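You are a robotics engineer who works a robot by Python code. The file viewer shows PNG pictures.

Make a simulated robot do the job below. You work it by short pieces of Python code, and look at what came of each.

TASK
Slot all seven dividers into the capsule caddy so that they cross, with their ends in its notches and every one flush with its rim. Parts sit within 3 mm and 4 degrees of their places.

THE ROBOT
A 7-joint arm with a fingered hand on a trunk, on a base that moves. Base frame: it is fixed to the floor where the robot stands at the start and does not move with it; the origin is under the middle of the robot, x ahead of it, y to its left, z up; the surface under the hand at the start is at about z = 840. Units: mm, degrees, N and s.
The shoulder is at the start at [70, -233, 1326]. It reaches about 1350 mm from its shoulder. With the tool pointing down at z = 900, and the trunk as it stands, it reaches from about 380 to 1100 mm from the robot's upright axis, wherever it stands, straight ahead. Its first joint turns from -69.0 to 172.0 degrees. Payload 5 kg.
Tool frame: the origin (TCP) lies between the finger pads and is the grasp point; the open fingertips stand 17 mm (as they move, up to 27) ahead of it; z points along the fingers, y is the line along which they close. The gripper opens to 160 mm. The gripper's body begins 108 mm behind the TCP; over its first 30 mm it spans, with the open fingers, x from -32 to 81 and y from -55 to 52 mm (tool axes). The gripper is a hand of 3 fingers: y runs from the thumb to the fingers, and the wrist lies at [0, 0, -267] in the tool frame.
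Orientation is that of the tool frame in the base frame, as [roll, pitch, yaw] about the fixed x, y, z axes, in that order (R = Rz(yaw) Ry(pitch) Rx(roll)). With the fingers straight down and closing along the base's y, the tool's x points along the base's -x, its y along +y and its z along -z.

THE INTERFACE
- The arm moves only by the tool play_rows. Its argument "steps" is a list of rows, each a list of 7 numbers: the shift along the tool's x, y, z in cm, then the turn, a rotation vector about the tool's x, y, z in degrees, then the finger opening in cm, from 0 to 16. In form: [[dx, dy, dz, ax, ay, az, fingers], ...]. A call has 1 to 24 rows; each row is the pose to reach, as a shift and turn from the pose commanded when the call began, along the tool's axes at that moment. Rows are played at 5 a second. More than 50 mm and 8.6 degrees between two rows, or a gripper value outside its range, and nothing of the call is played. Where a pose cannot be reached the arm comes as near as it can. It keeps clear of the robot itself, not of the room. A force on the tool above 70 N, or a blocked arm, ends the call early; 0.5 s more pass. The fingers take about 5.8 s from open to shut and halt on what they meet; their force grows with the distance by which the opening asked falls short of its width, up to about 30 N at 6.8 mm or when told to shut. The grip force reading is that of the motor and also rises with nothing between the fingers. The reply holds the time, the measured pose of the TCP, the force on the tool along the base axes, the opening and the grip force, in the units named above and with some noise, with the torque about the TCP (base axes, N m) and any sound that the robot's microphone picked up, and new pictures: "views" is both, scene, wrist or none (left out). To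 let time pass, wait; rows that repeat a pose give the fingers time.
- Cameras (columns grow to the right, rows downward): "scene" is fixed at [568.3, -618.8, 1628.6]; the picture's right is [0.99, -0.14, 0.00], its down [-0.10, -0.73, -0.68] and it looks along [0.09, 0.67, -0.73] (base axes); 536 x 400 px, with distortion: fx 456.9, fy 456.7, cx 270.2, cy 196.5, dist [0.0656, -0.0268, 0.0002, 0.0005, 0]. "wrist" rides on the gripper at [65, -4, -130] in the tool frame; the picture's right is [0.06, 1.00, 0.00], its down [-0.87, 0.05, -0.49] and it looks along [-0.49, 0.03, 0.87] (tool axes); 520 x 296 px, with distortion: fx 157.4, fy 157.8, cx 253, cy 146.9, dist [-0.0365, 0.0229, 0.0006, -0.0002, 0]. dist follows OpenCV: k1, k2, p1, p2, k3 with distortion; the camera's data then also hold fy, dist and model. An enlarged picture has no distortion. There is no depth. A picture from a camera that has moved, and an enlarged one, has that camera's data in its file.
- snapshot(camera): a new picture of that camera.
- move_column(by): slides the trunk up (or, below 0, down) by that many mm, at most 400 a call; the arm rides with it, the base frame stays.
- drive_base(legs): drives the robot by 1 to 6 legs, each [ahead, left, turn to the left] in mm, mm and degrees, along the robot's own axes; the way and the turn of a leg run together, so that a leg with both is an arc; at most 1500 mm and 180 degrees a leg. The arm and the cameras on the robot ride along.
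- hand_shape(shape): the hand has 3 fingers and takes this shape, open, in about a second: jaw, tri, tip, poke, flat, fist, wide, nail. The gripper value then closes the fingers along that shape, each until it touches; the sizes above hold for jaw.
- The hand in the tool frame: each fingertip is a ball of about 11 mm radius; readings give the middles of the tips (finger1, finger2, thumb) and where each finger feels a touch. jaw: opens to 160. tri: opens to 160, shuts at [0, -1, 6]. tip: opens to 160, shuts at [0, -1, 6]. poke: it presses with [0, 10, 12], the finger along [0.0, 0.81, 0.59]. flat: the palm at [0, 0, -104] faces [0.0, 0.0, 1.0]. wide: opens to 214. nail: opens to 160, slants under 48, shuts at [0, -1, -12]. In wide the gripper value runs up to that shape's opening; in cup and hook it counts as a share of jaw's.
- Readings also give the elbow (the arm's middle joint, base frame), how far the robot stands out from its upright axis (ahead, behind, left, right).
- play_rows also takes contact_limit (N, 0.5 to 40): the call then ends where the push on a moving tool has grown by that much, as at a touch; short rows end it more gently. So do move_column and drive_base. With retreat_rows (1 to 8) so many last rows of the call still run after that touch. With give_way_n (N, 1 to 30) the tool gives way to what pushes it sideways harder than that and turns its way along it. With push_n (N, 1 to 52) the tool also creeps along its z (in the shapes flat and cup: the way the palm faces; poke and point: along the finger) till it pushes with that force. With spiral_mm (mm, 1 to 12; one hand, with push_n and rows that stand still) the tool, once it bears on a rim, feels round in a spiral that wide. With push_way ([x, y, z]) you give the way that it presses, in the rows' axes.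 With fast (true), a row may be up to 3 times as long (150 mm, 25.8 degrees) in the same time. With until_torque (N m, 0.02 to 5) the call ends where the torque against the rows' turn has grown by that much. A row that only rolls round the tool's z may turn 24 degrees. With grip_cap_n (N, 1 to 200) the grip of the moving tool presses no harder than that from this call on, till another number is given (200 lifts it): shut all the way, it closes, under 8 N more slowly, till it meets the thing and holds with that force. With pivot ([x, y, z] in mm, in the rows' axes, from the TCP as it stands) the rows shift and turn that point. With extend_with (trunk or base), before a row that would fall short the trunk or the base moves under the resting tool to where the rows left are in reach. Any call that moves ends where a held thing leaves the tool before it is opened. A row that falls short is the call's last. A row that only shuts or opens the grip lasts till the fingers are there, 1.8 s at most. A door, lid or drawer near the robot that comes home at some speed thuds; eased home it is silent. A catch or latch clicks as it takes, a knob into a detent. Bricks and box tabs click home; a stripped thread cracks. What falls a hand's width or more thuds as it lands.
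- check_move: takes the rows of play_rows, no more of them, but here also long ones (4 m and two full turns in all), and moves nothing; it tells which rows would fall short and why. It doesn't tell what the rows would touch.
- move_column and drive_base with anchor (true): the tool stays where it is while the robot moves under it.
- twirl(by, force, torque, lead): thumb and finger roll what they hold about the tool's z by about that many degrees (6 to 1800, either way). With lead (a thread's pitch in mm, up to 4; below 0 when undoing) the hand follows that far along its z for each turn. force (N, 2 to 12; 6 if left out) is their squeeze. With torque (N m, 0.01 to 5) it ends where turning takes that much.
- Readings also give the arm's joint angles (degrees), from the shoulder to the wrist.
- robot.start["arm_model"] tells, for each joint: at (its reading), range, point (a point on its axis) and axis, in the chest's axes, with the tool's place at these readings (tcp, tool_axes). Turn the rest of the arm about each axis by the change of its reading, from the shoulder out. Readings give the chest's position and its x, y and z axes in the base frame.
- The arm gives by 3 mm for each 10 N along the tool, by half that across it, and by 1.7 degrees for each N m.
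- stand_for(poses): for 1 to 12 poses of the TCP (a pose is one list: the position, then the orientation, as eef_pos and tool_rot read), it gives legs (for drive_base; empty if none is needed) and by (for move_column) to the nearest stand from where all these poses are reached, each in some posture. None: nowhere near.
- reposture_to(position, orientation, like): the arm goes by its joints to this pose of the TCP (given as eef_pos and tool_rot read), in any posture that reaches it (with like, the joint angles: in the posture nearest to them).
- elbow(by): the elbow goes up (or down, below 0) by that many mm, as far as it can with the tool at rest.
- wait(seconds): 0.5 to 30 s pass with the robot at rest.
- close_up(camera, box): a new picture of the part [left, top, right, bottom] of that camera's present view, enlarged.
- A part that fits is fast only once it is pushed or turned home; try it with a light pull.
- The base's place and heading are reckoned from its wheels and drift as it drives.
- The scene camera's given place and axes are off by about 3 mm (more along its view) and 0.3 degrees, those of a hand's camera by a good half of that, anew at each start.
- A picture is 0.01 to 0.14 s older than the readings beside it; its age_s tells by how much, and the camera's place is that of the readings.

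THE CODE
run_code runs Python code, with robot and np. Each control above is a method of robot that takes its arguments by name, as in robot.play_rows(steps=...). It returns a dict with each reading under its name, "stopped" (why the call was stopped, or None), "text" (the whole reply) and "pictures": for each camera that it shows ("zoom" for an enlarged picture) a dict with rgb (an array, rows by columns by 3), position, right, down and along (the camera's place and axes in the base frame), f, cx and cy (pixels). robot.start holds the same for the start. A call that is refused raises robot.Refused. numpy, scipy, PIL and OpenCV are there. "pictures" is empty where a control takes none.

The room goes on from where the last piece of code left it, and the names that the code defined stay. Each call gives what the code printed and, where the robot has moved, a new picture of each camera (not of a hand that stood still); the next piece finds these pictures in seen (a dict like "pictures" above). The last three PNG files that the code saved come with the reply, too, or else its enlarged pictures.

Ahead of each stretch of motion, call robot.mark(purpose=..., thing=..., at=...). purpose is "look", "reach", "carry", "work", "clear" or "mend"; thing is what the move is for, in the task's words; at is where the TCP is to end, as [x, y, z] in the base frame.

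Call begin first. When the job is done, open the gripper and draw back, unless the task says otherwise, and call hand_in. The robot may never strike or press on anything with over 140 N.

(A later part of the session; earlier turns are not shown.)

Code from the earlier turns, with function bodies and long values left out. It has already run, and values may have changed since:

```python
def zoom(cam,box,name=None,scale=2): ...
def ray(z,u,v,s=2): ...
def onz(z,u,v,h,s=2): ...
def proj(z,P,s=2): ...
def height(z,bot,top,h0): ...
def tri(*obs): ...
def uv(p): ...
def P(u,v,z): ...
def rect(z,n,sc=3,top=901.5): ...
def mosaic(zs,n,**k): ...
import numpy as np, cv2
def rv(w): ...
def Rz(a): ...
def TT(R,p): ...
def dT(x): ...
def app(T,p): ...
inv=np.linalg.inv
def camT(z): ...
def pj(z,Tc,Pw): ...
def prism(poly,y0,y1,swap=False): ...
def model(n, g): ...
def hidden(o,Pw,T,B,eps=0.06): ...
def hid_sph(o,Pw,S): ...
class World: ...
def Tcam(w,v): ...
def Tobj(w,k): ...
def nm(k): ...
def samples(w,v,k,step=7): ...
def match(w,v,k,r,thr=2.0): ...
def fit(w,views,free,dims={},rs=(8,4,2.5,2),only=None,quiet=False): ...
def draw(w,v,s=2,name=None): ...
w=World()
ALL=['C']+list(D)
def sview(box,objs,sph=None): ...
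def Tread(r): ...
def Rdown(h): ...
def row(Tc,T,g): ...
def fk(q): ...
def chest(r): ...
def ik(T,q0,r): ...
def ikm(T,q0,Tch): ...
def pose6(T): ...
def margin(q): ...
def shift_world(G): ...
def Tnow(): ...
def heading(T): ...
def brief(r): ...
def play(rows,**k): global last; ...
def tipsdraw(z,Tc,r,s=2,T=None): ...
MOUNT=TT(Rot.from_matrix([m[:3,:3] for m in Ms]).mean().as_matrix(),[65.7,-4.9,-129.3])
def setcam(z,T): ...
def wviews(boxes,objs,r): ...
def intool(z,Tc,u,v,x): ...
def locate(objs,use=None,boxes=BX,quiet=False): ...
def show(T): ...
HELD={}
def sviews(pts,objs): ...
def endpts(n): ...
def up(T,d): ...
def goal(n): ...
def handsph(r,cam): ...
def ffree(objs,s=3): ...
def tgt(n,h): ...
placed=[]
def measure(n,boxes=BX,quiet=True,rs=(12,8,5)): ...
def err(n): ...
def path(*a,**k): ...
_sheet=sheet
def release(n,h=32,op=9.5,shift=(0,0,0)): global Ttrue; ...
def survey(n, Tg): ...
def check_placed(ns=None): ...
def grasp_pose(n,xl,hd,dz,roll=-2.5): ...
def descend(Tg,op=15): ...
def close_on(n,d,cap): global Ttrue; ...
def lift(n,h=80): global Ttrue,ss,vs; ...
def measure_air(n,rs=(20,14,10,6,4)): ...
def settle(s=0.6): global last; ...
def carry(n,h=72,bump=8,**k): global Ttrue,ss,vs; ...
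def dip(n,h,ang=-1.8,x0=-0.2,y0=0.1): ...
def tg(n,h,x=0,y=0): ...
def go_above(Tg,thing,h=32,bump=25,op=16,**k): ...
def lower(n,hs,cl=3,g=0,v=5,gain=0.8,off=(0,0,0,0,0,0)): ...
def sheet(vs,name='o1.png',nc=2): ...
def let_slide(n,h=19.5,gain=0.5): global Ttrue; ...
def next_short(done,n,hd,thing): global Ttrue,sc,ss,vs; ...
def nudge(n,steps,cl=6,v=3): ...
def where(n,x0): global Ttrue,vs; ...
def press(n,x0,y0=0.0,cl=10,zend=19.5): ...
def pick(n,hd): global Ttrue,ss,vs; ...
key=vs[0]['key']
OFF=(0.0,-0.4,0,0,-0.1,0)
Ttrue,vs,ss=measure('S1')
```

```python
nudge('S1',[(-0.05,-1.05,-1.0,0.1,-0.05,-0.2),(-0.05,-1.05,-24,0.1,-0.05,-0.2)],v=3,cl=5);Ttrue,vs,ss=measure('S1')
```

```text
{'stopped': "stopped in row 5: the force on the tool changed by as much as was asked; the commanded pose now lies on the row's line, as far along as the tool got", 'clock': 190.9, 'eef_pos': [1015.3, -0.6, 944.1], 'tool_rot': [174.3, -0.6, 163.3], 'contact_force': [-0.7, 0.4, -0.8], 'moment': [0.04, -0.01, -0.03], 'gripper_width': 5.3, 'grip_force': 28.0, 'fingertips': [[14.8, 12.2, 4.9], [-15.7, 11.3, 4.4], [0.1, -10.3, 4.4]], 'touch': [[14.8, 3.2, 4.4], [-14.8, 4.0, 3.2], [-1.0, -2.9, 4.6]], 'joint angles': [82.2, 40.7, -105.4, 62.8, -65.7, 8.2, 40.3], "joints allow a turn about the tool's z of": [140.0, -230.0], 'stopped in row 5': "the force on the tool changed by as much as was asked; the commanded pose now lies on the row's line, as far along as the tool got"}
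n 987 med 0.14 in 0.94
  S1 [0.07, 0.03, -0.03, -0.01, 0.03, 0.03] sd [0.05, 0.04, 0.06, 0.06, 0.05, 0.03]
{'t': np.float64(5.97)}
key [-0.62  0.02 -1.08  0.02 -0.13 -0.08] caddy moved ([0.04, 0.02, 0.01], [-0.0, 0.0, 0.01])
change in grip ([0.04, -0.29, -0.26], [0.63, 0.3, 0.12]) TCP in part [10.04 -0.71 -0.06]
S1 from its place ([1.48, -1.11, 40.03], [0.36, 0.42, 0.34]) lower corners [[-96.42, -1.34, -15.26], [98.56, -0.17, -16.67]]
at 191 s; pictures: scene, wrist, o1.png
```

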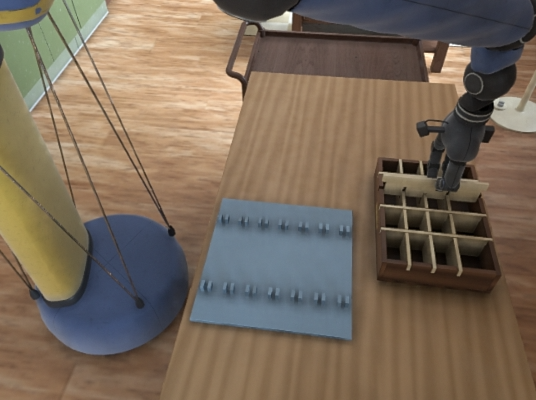

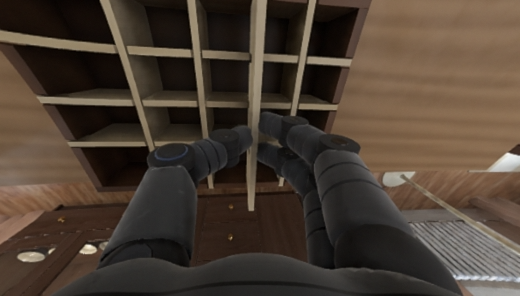

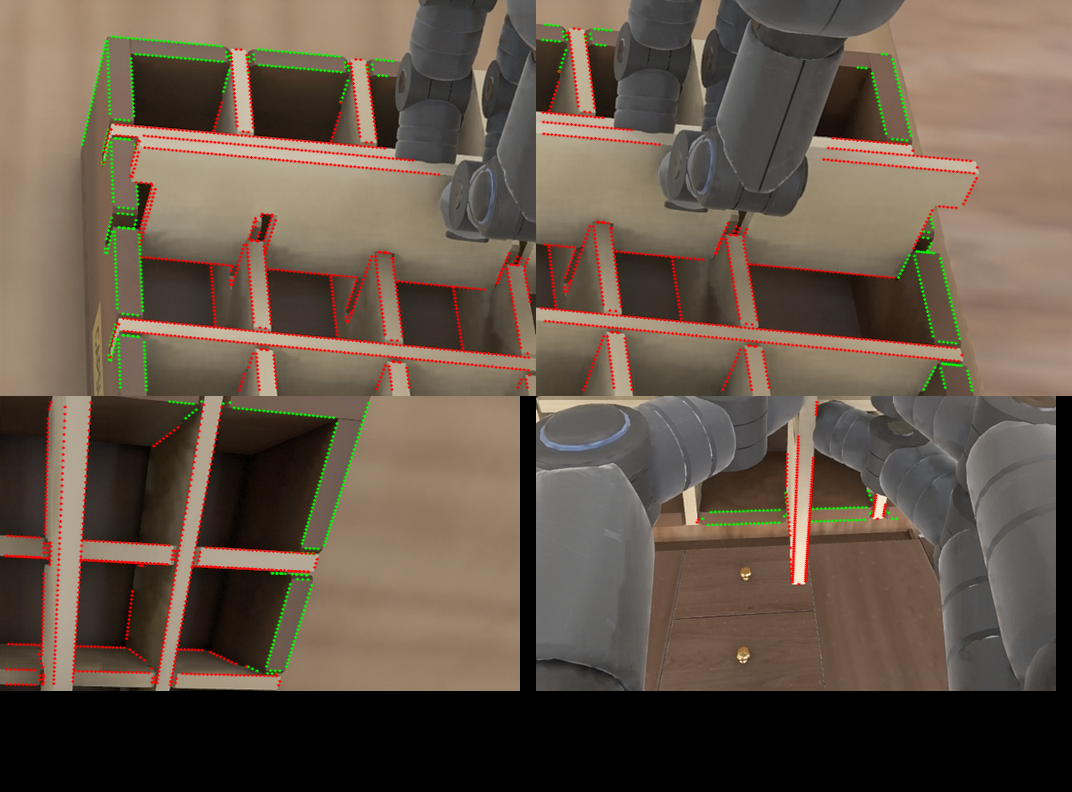

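```python
nudge('S1',[(-1.1,0.3,0,0,-0.2,-0.2),(-1.1,0.3,-19.3,0,-0.2,-0.2)],v=2.5,cl=6);Ttrue,vs,ss=measure('S1')
```

```text
{'stopped': "stopped in row 8: the force on the tool changed by as much as was asked; the commanded pose now lies on the row's line, as far along as the tool got", 'clock': 193.1, 'eef_pos': [1013.7, 1.6, 936.2], 'tool_rot': [174.4, -0.7, 162.7], 'contact_force': [0.7, -0.5, 0.0], 'moment': [0.01, -0.02, 0.0], 'gripper_width': 4.9, 'grip_force': 27.0, 'fingertips': [[14.8, 12.2, 4.9], [-15.7, 11.3, 4.4], [0.1, -10.3, 4.4]], 'touch': [[14.9, 2.8, 5.4], [-15.0, 4.0, 4.1], [0.4, -2.5, 3.8]], 'joint angles': [81.4, 40.5, -105.1, 62.3, -65.4, 8.0, 40.5], "joints allow a turn about the tool's z of": [140.0, -230.0], 'stopped in row 8': "the force on the tool changed by as much as was asked; the commanded pose now lies on the row's line, as far along as the tool got"}
n 981 med 0.12 in 0.98
  S1 [0.07, 0.02, -0.02, 0.0, 0.04, 0.03] sd [0.05, 0.04, 0.06, 0.06, 0.05, 0.03]
{'t': np.float64(5.98)}
key [-1.53  0.79 -0.2   0.05  0.04 -0.13] caddy moved ([0.02, -0.02, 0.01], [-0.0, -0.0, 0.0])
change in grip ([0.0, -0.07, 0.01], [0.07, 0.27, 0.41]) TCP in part [10.04 -0.71 -0.02]
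S1 from its place ([0.37, 0.22, 31.67], [0.46, 0.8, 0.28]) lower corners [[-97.9, 0.17, -22.95], [97.06, 1.15, -25.69]]
at 193 s; pictures: scene, wrist, o1.png
```

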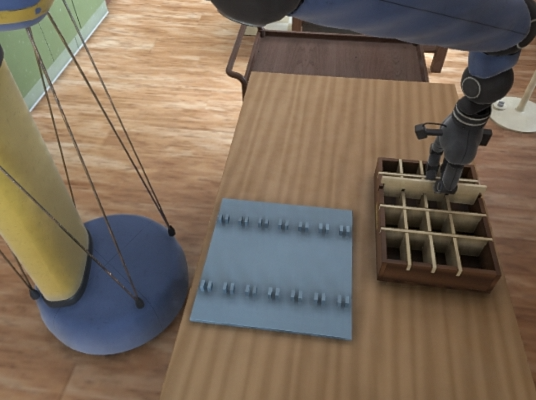

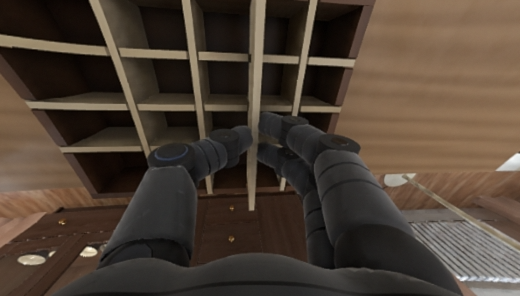

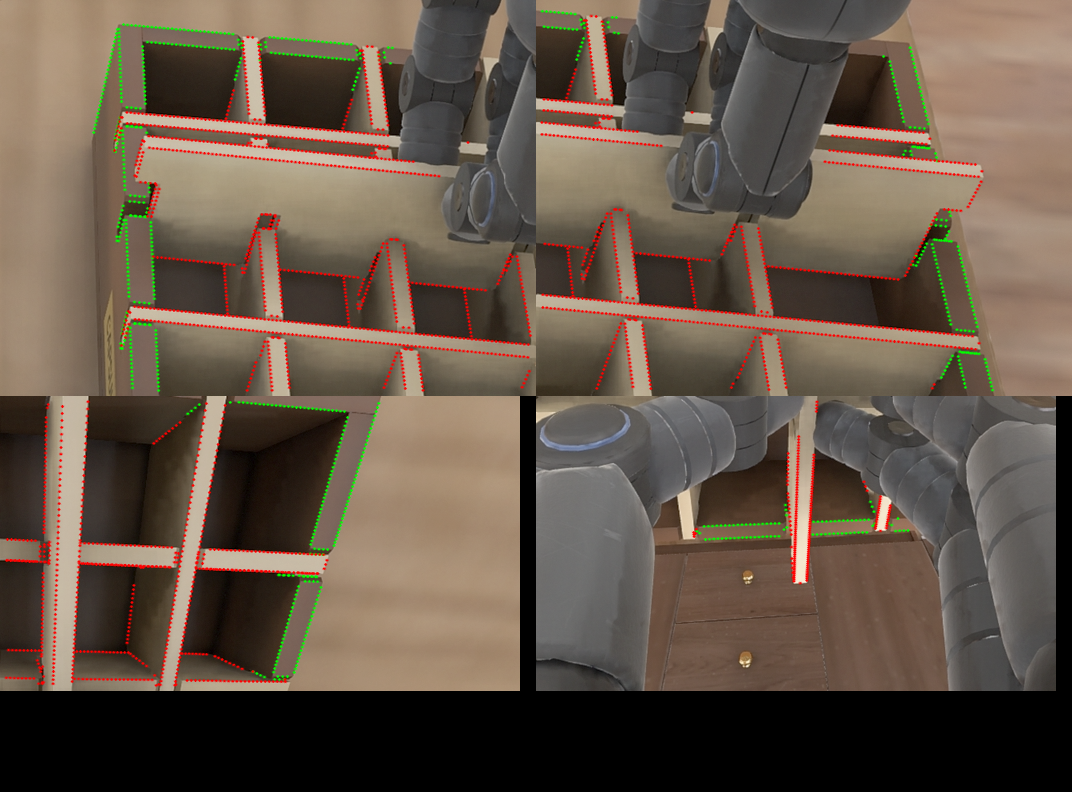

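```python
nudge('S1',[(-0.3,-0.5,-1,-0.1,-0.5,-0.05),(-0.3,-0.5,-11.5,-0.1,-0.5,-0.05)],v=2.5,cl=8);Ttrue,vs,ss=measure('S1')
```

```text
{'stopped': None, 'clock': 194.9, 'eef_pos': [1013.4, 0.1, 923.4], 'tool_rot': [174.3, -0.3, 162.9], 'contact_force': [1.2, -0.1, -0.1], 'moment': [-0.02, 0.0, 0.01], 'gripper_width': 4.9, 'grip_force': 28.1, 'fingertips': [[14.6, 10.1, 4.7], [-15.7, 11.3, 4.4], [0.1, -10.3, 4.4]], 'touch': [[15.2, 3.5, 4.8], [-14.9, 4.5, 5.5], [0.4, -3.1, 3.6]], 'joint angles': [80.5, 40.6, -104.9, 62.3, -64.2, 7.3, 40.4], "joints allow a turn about the tool's z of": [140.0, -230.0]}
n 898 med 0.11 in 0.96
  S1 [0.05, 0.02, -0.03, 0.0, 0.03, 0.02] sd [0.06, 0.04, 0.06, 0.06, 0.05, 0.03]
{'t': np.float64(6.0)}
key [-0.06 -0.3  -1.13 -0.1  -0.03  0.01] caddy moved ([-0.02, -0.0, 0.01], [-0.0, -0.0, -0.0])
change in grip ([0.05, -0.03, -0.05], [-0.02, -0.24, 0.1]) TCP in part [ 9.98 -0.7  -0.02]
S1 from its place ([-0.57, -0.12, 19.3], [0.55, 0.03, 0.41]) lower corners [[-98.09, -0.28, -36.65], [96.89, 1.11, -36.75]]
at 195 s; pictures: scene, wrist, o1.png
```

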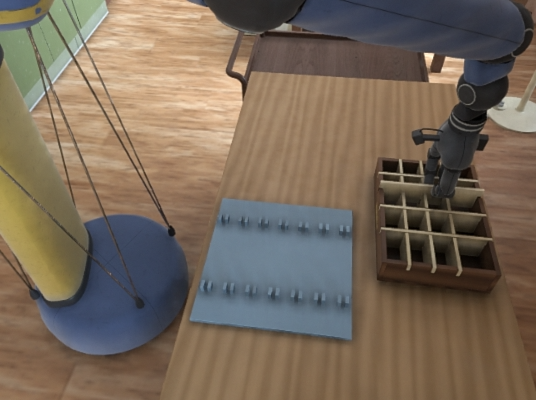

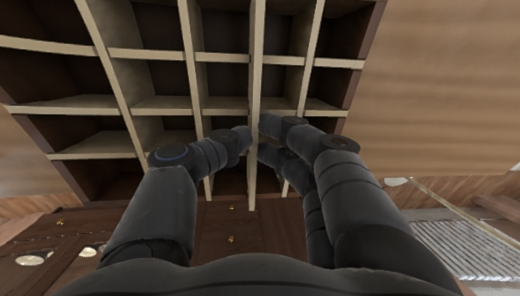

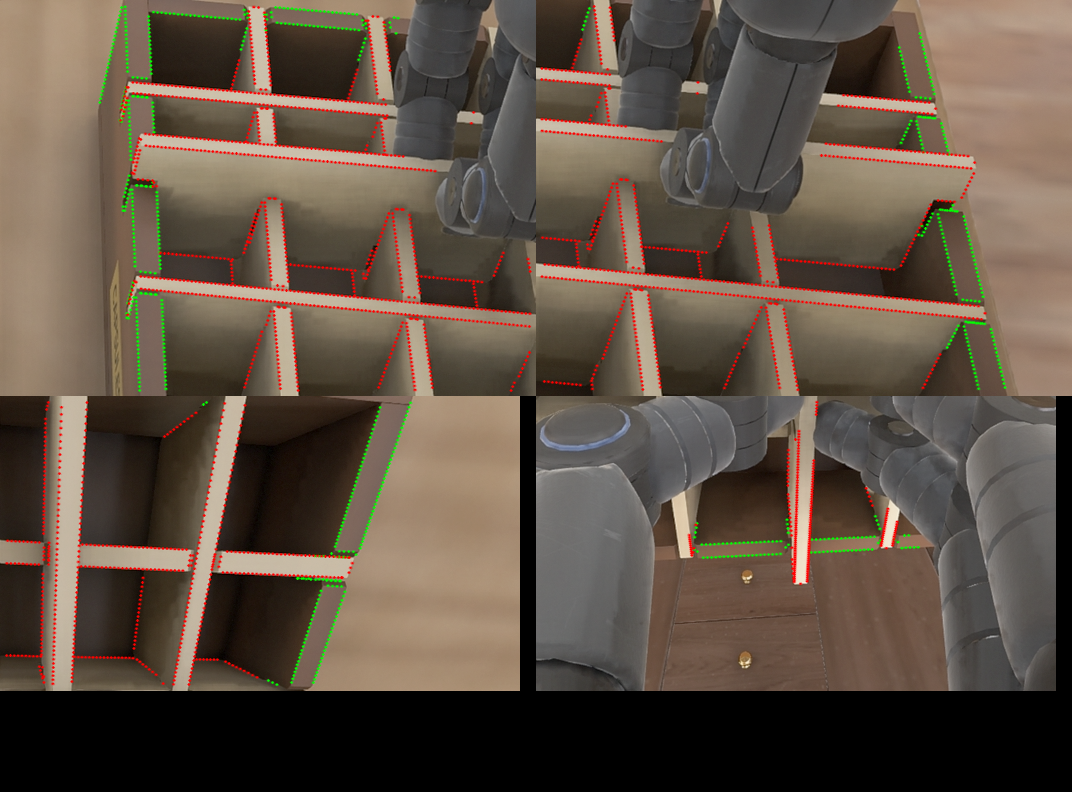

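```python
OFF=(-0.1,-0.1,0,0.3,0,0)
sc=let_slide('S1',h=19.5,gain=0.6)
```

```text
{'stopped': None, 'clock': 196.1, 'eef_pos': [1013.1, -0.2, 924.9], 'tool_rot': [174.6, 0.2, 162.9], 'contact_force': [-0.4, 0.7, 0.8], 'mean force': [-0.16, 0.0, -0.36], 'moment': [0.02, -0.04, 0.03], 'gripper_width': 15.7, 'grip_force': 0.0, 'fingertips': [[14.8, 17.2, 6.6], [-14.8, 17.1, 6.2], [-0.1, -18.8, 3.8]], 'joint angles': [80.6, 40.8, -104.9, 62.9, -64.1, 6.6, 40.7], "joints allow a turn about the tool's z of": [140.0, -230.0]}
at 196 s; pictures: scene, wrist, o1.png
```

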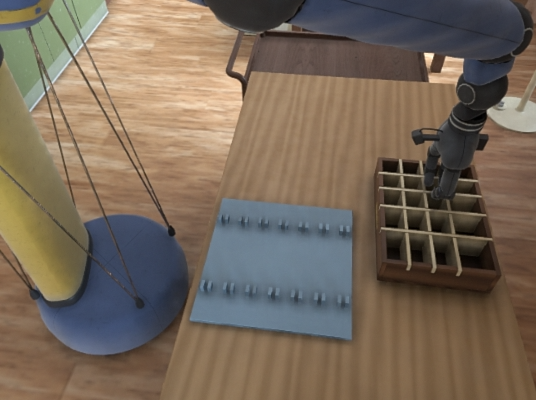

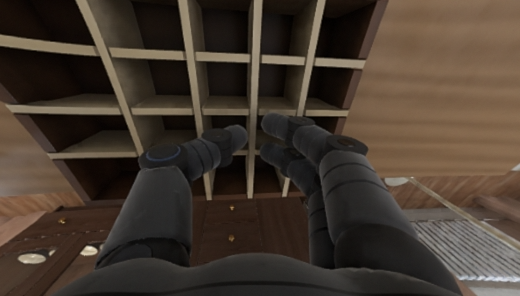

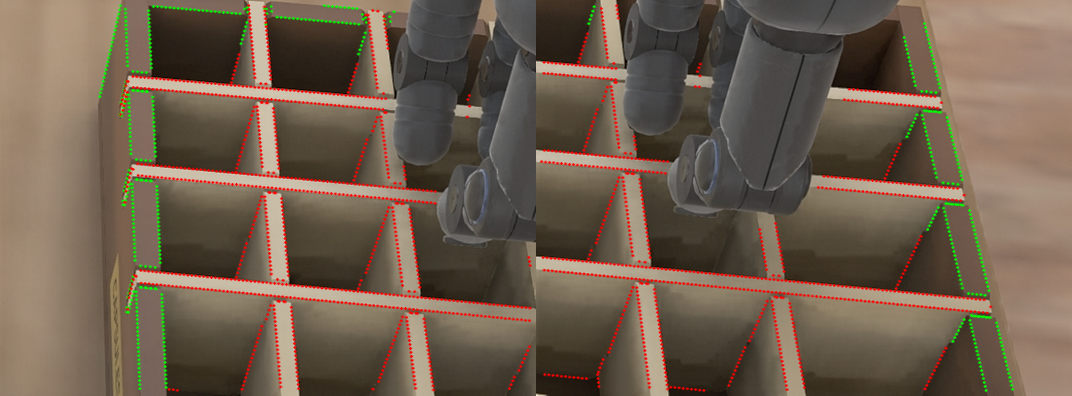

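```python
placed.append('S1');HELD.pop('S1')
Te=TT(Rdown(heading(Ttrue)),Ttrue[:3,3]+[-110,30,170])
robot.mark(purpose='clear',thing='capsule caddy with all seven dividers',at=[float(a) for a in Te[:3,3]])
z0=Ttrue[2,3]
rows=path([Ttrue,up(Ttrue,70),Te],lambda y:70 if y[2]>z0+15 else 16,vmax=28,smooth=1,ramp=4);ck=robot.check_move(steps=rows);assert 'every row' in ck['text'],ck['text']
play(rows);settle()
sc=check_placed()
vs,Ttrue=locate(ALL,None,[[150,100,280,180],[230,100,370,180],[170,150,340,240]],quiet=True)
fit(w,sc+vs,{**ffree(['C'],1),vs[0]['key']:[3,0.4],**{k:[1.5,1.5,2,1,0.7,0.3] for k in placed}},rs=(6,4,3,2),quiet=True)
for k in placed:
    d=inv(goal(k))@w.T[k];L=148 if k[0]=='L' else 106;print(k,show(d),'ends over rim',app(d,[[-L,0,0],[L,0,0]])[:,2])
zoom('scene',[360,148,515,298],'final.png');
```

```text
{'stopped': None, 'clock': 198.7, 'eef_pos': [903.4, 27.8, 1093.3], 'tool_rot': [179.8, 0.4, 162.7], 'contact_force': [-1.0, -0.7, 0.5], 'moment': [0.0, -0.01, 0.0], 'gripper_width': 69.2, 'grip_force': 0.1, 'fingertips': [[15.4, 44.9, 6.3], [-15.1, 45.2, 6.0], [0.4, -47.3, 5.3]], 'joint angles': [100.4, 49.4, -115.3, 92.9, -72.0, 5.2, 60.0], "joints allow a turn about the tool's z of": [110.0, -240.0]}
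settled [903.6, 27.9, 1093.1] [179.8, 0.3, 162.7]
L2 from its place ([-0.47, 0.47, 0.18], [-0.06, 0.03, -0.02])
L3 from its place ([-0.69, 0.67, 0.53], [-0.14, 0.04, -0.03])
L1 from its place ([-0.22, 0.14, 0.44], [-0.08, 0.01, 0.03])
S4 from its place ([-0.44, -0.33, -0.02], [0.07, -0.23, -0.12])
S3 from its place ([-0.54, -0.41, 0.43], [0.03, -0.17, -0.18])
S2 from its place ([-0.43, -0.29, 0.56], [0.42, -0.13, -0.03])
S1 from its place ([-0.44, -0.1, -0.12], [0.28, -0.25, -0.06])
caddy ([0.29, -0.02, 0.08], [-0.0, 0.02, -0.1])
L2 ([-0.36, 0.43, 0.08], [-0.07, 0.02, -0.01]) ends over rim [0.13 0.03]
L3 ([-0.4, 0.55, 0.22], [-0.18, 0.01, -0.01]) ends over rim [0.24 0.2 ]
L1 ([0.08, 0.03, 0.13], [-0.08, -0.02, 0.04]) ends over rim [0.08 0.18]
S4 ([-0.41, -0.36, 0.02], [-0.12, -0.15, -0.04]) ends over rim [-0.26  0.3 ]
S3 ([-0.37, -0.12, 0.12], [0.02, -0.08, -0.1]) ends over rim [-0.04  0.28]
S2 ([-0.22, 0.04, 0.18], [0.42, -0.08, 0.0]) ends over rim [0.02 0.33]
S1 ([-0.49, -0.38, 0.16], [0.36, -0.16, 0.03]) ends over rim [-0.14  0.47]
at 199 s; pictures: scene, wrist, final.png
```

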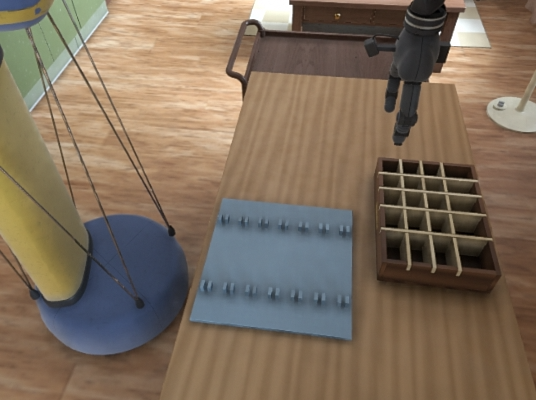

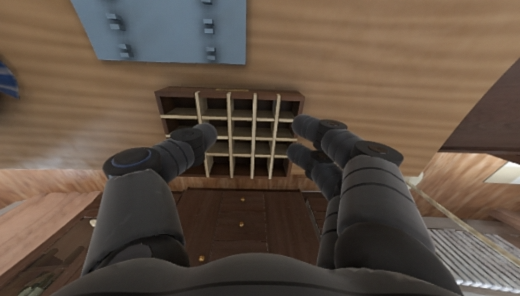

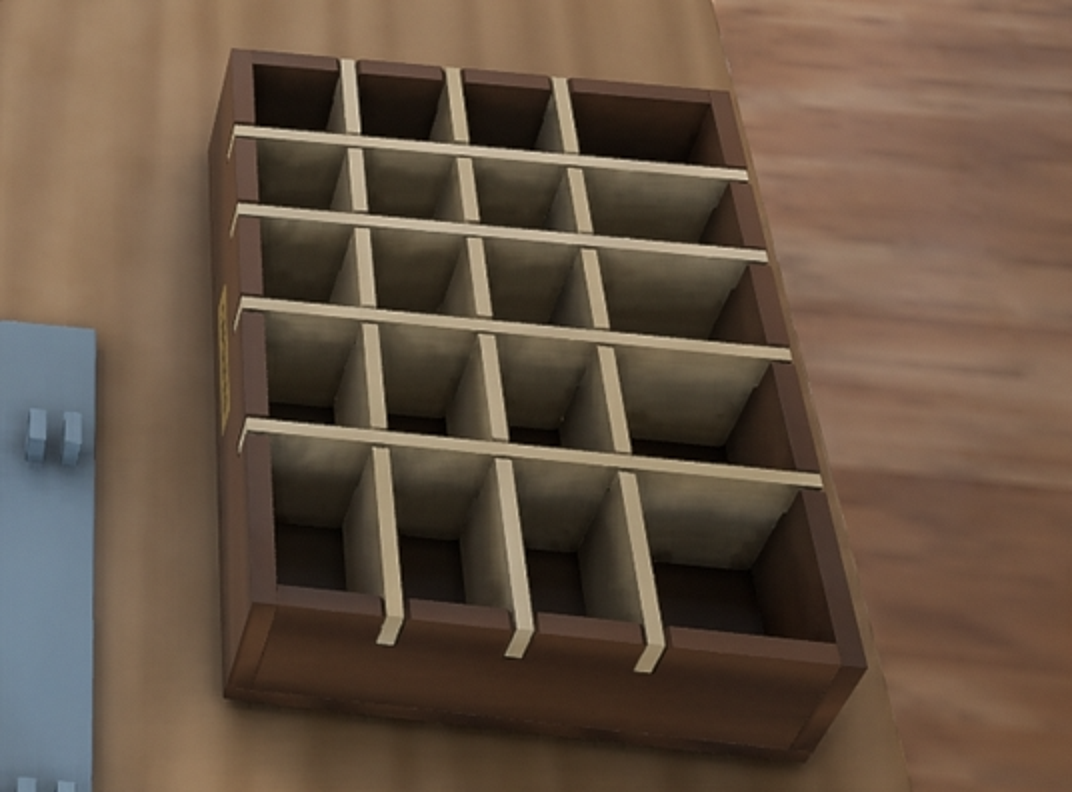

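Request:
hand_in()

```text
Handed in.
```

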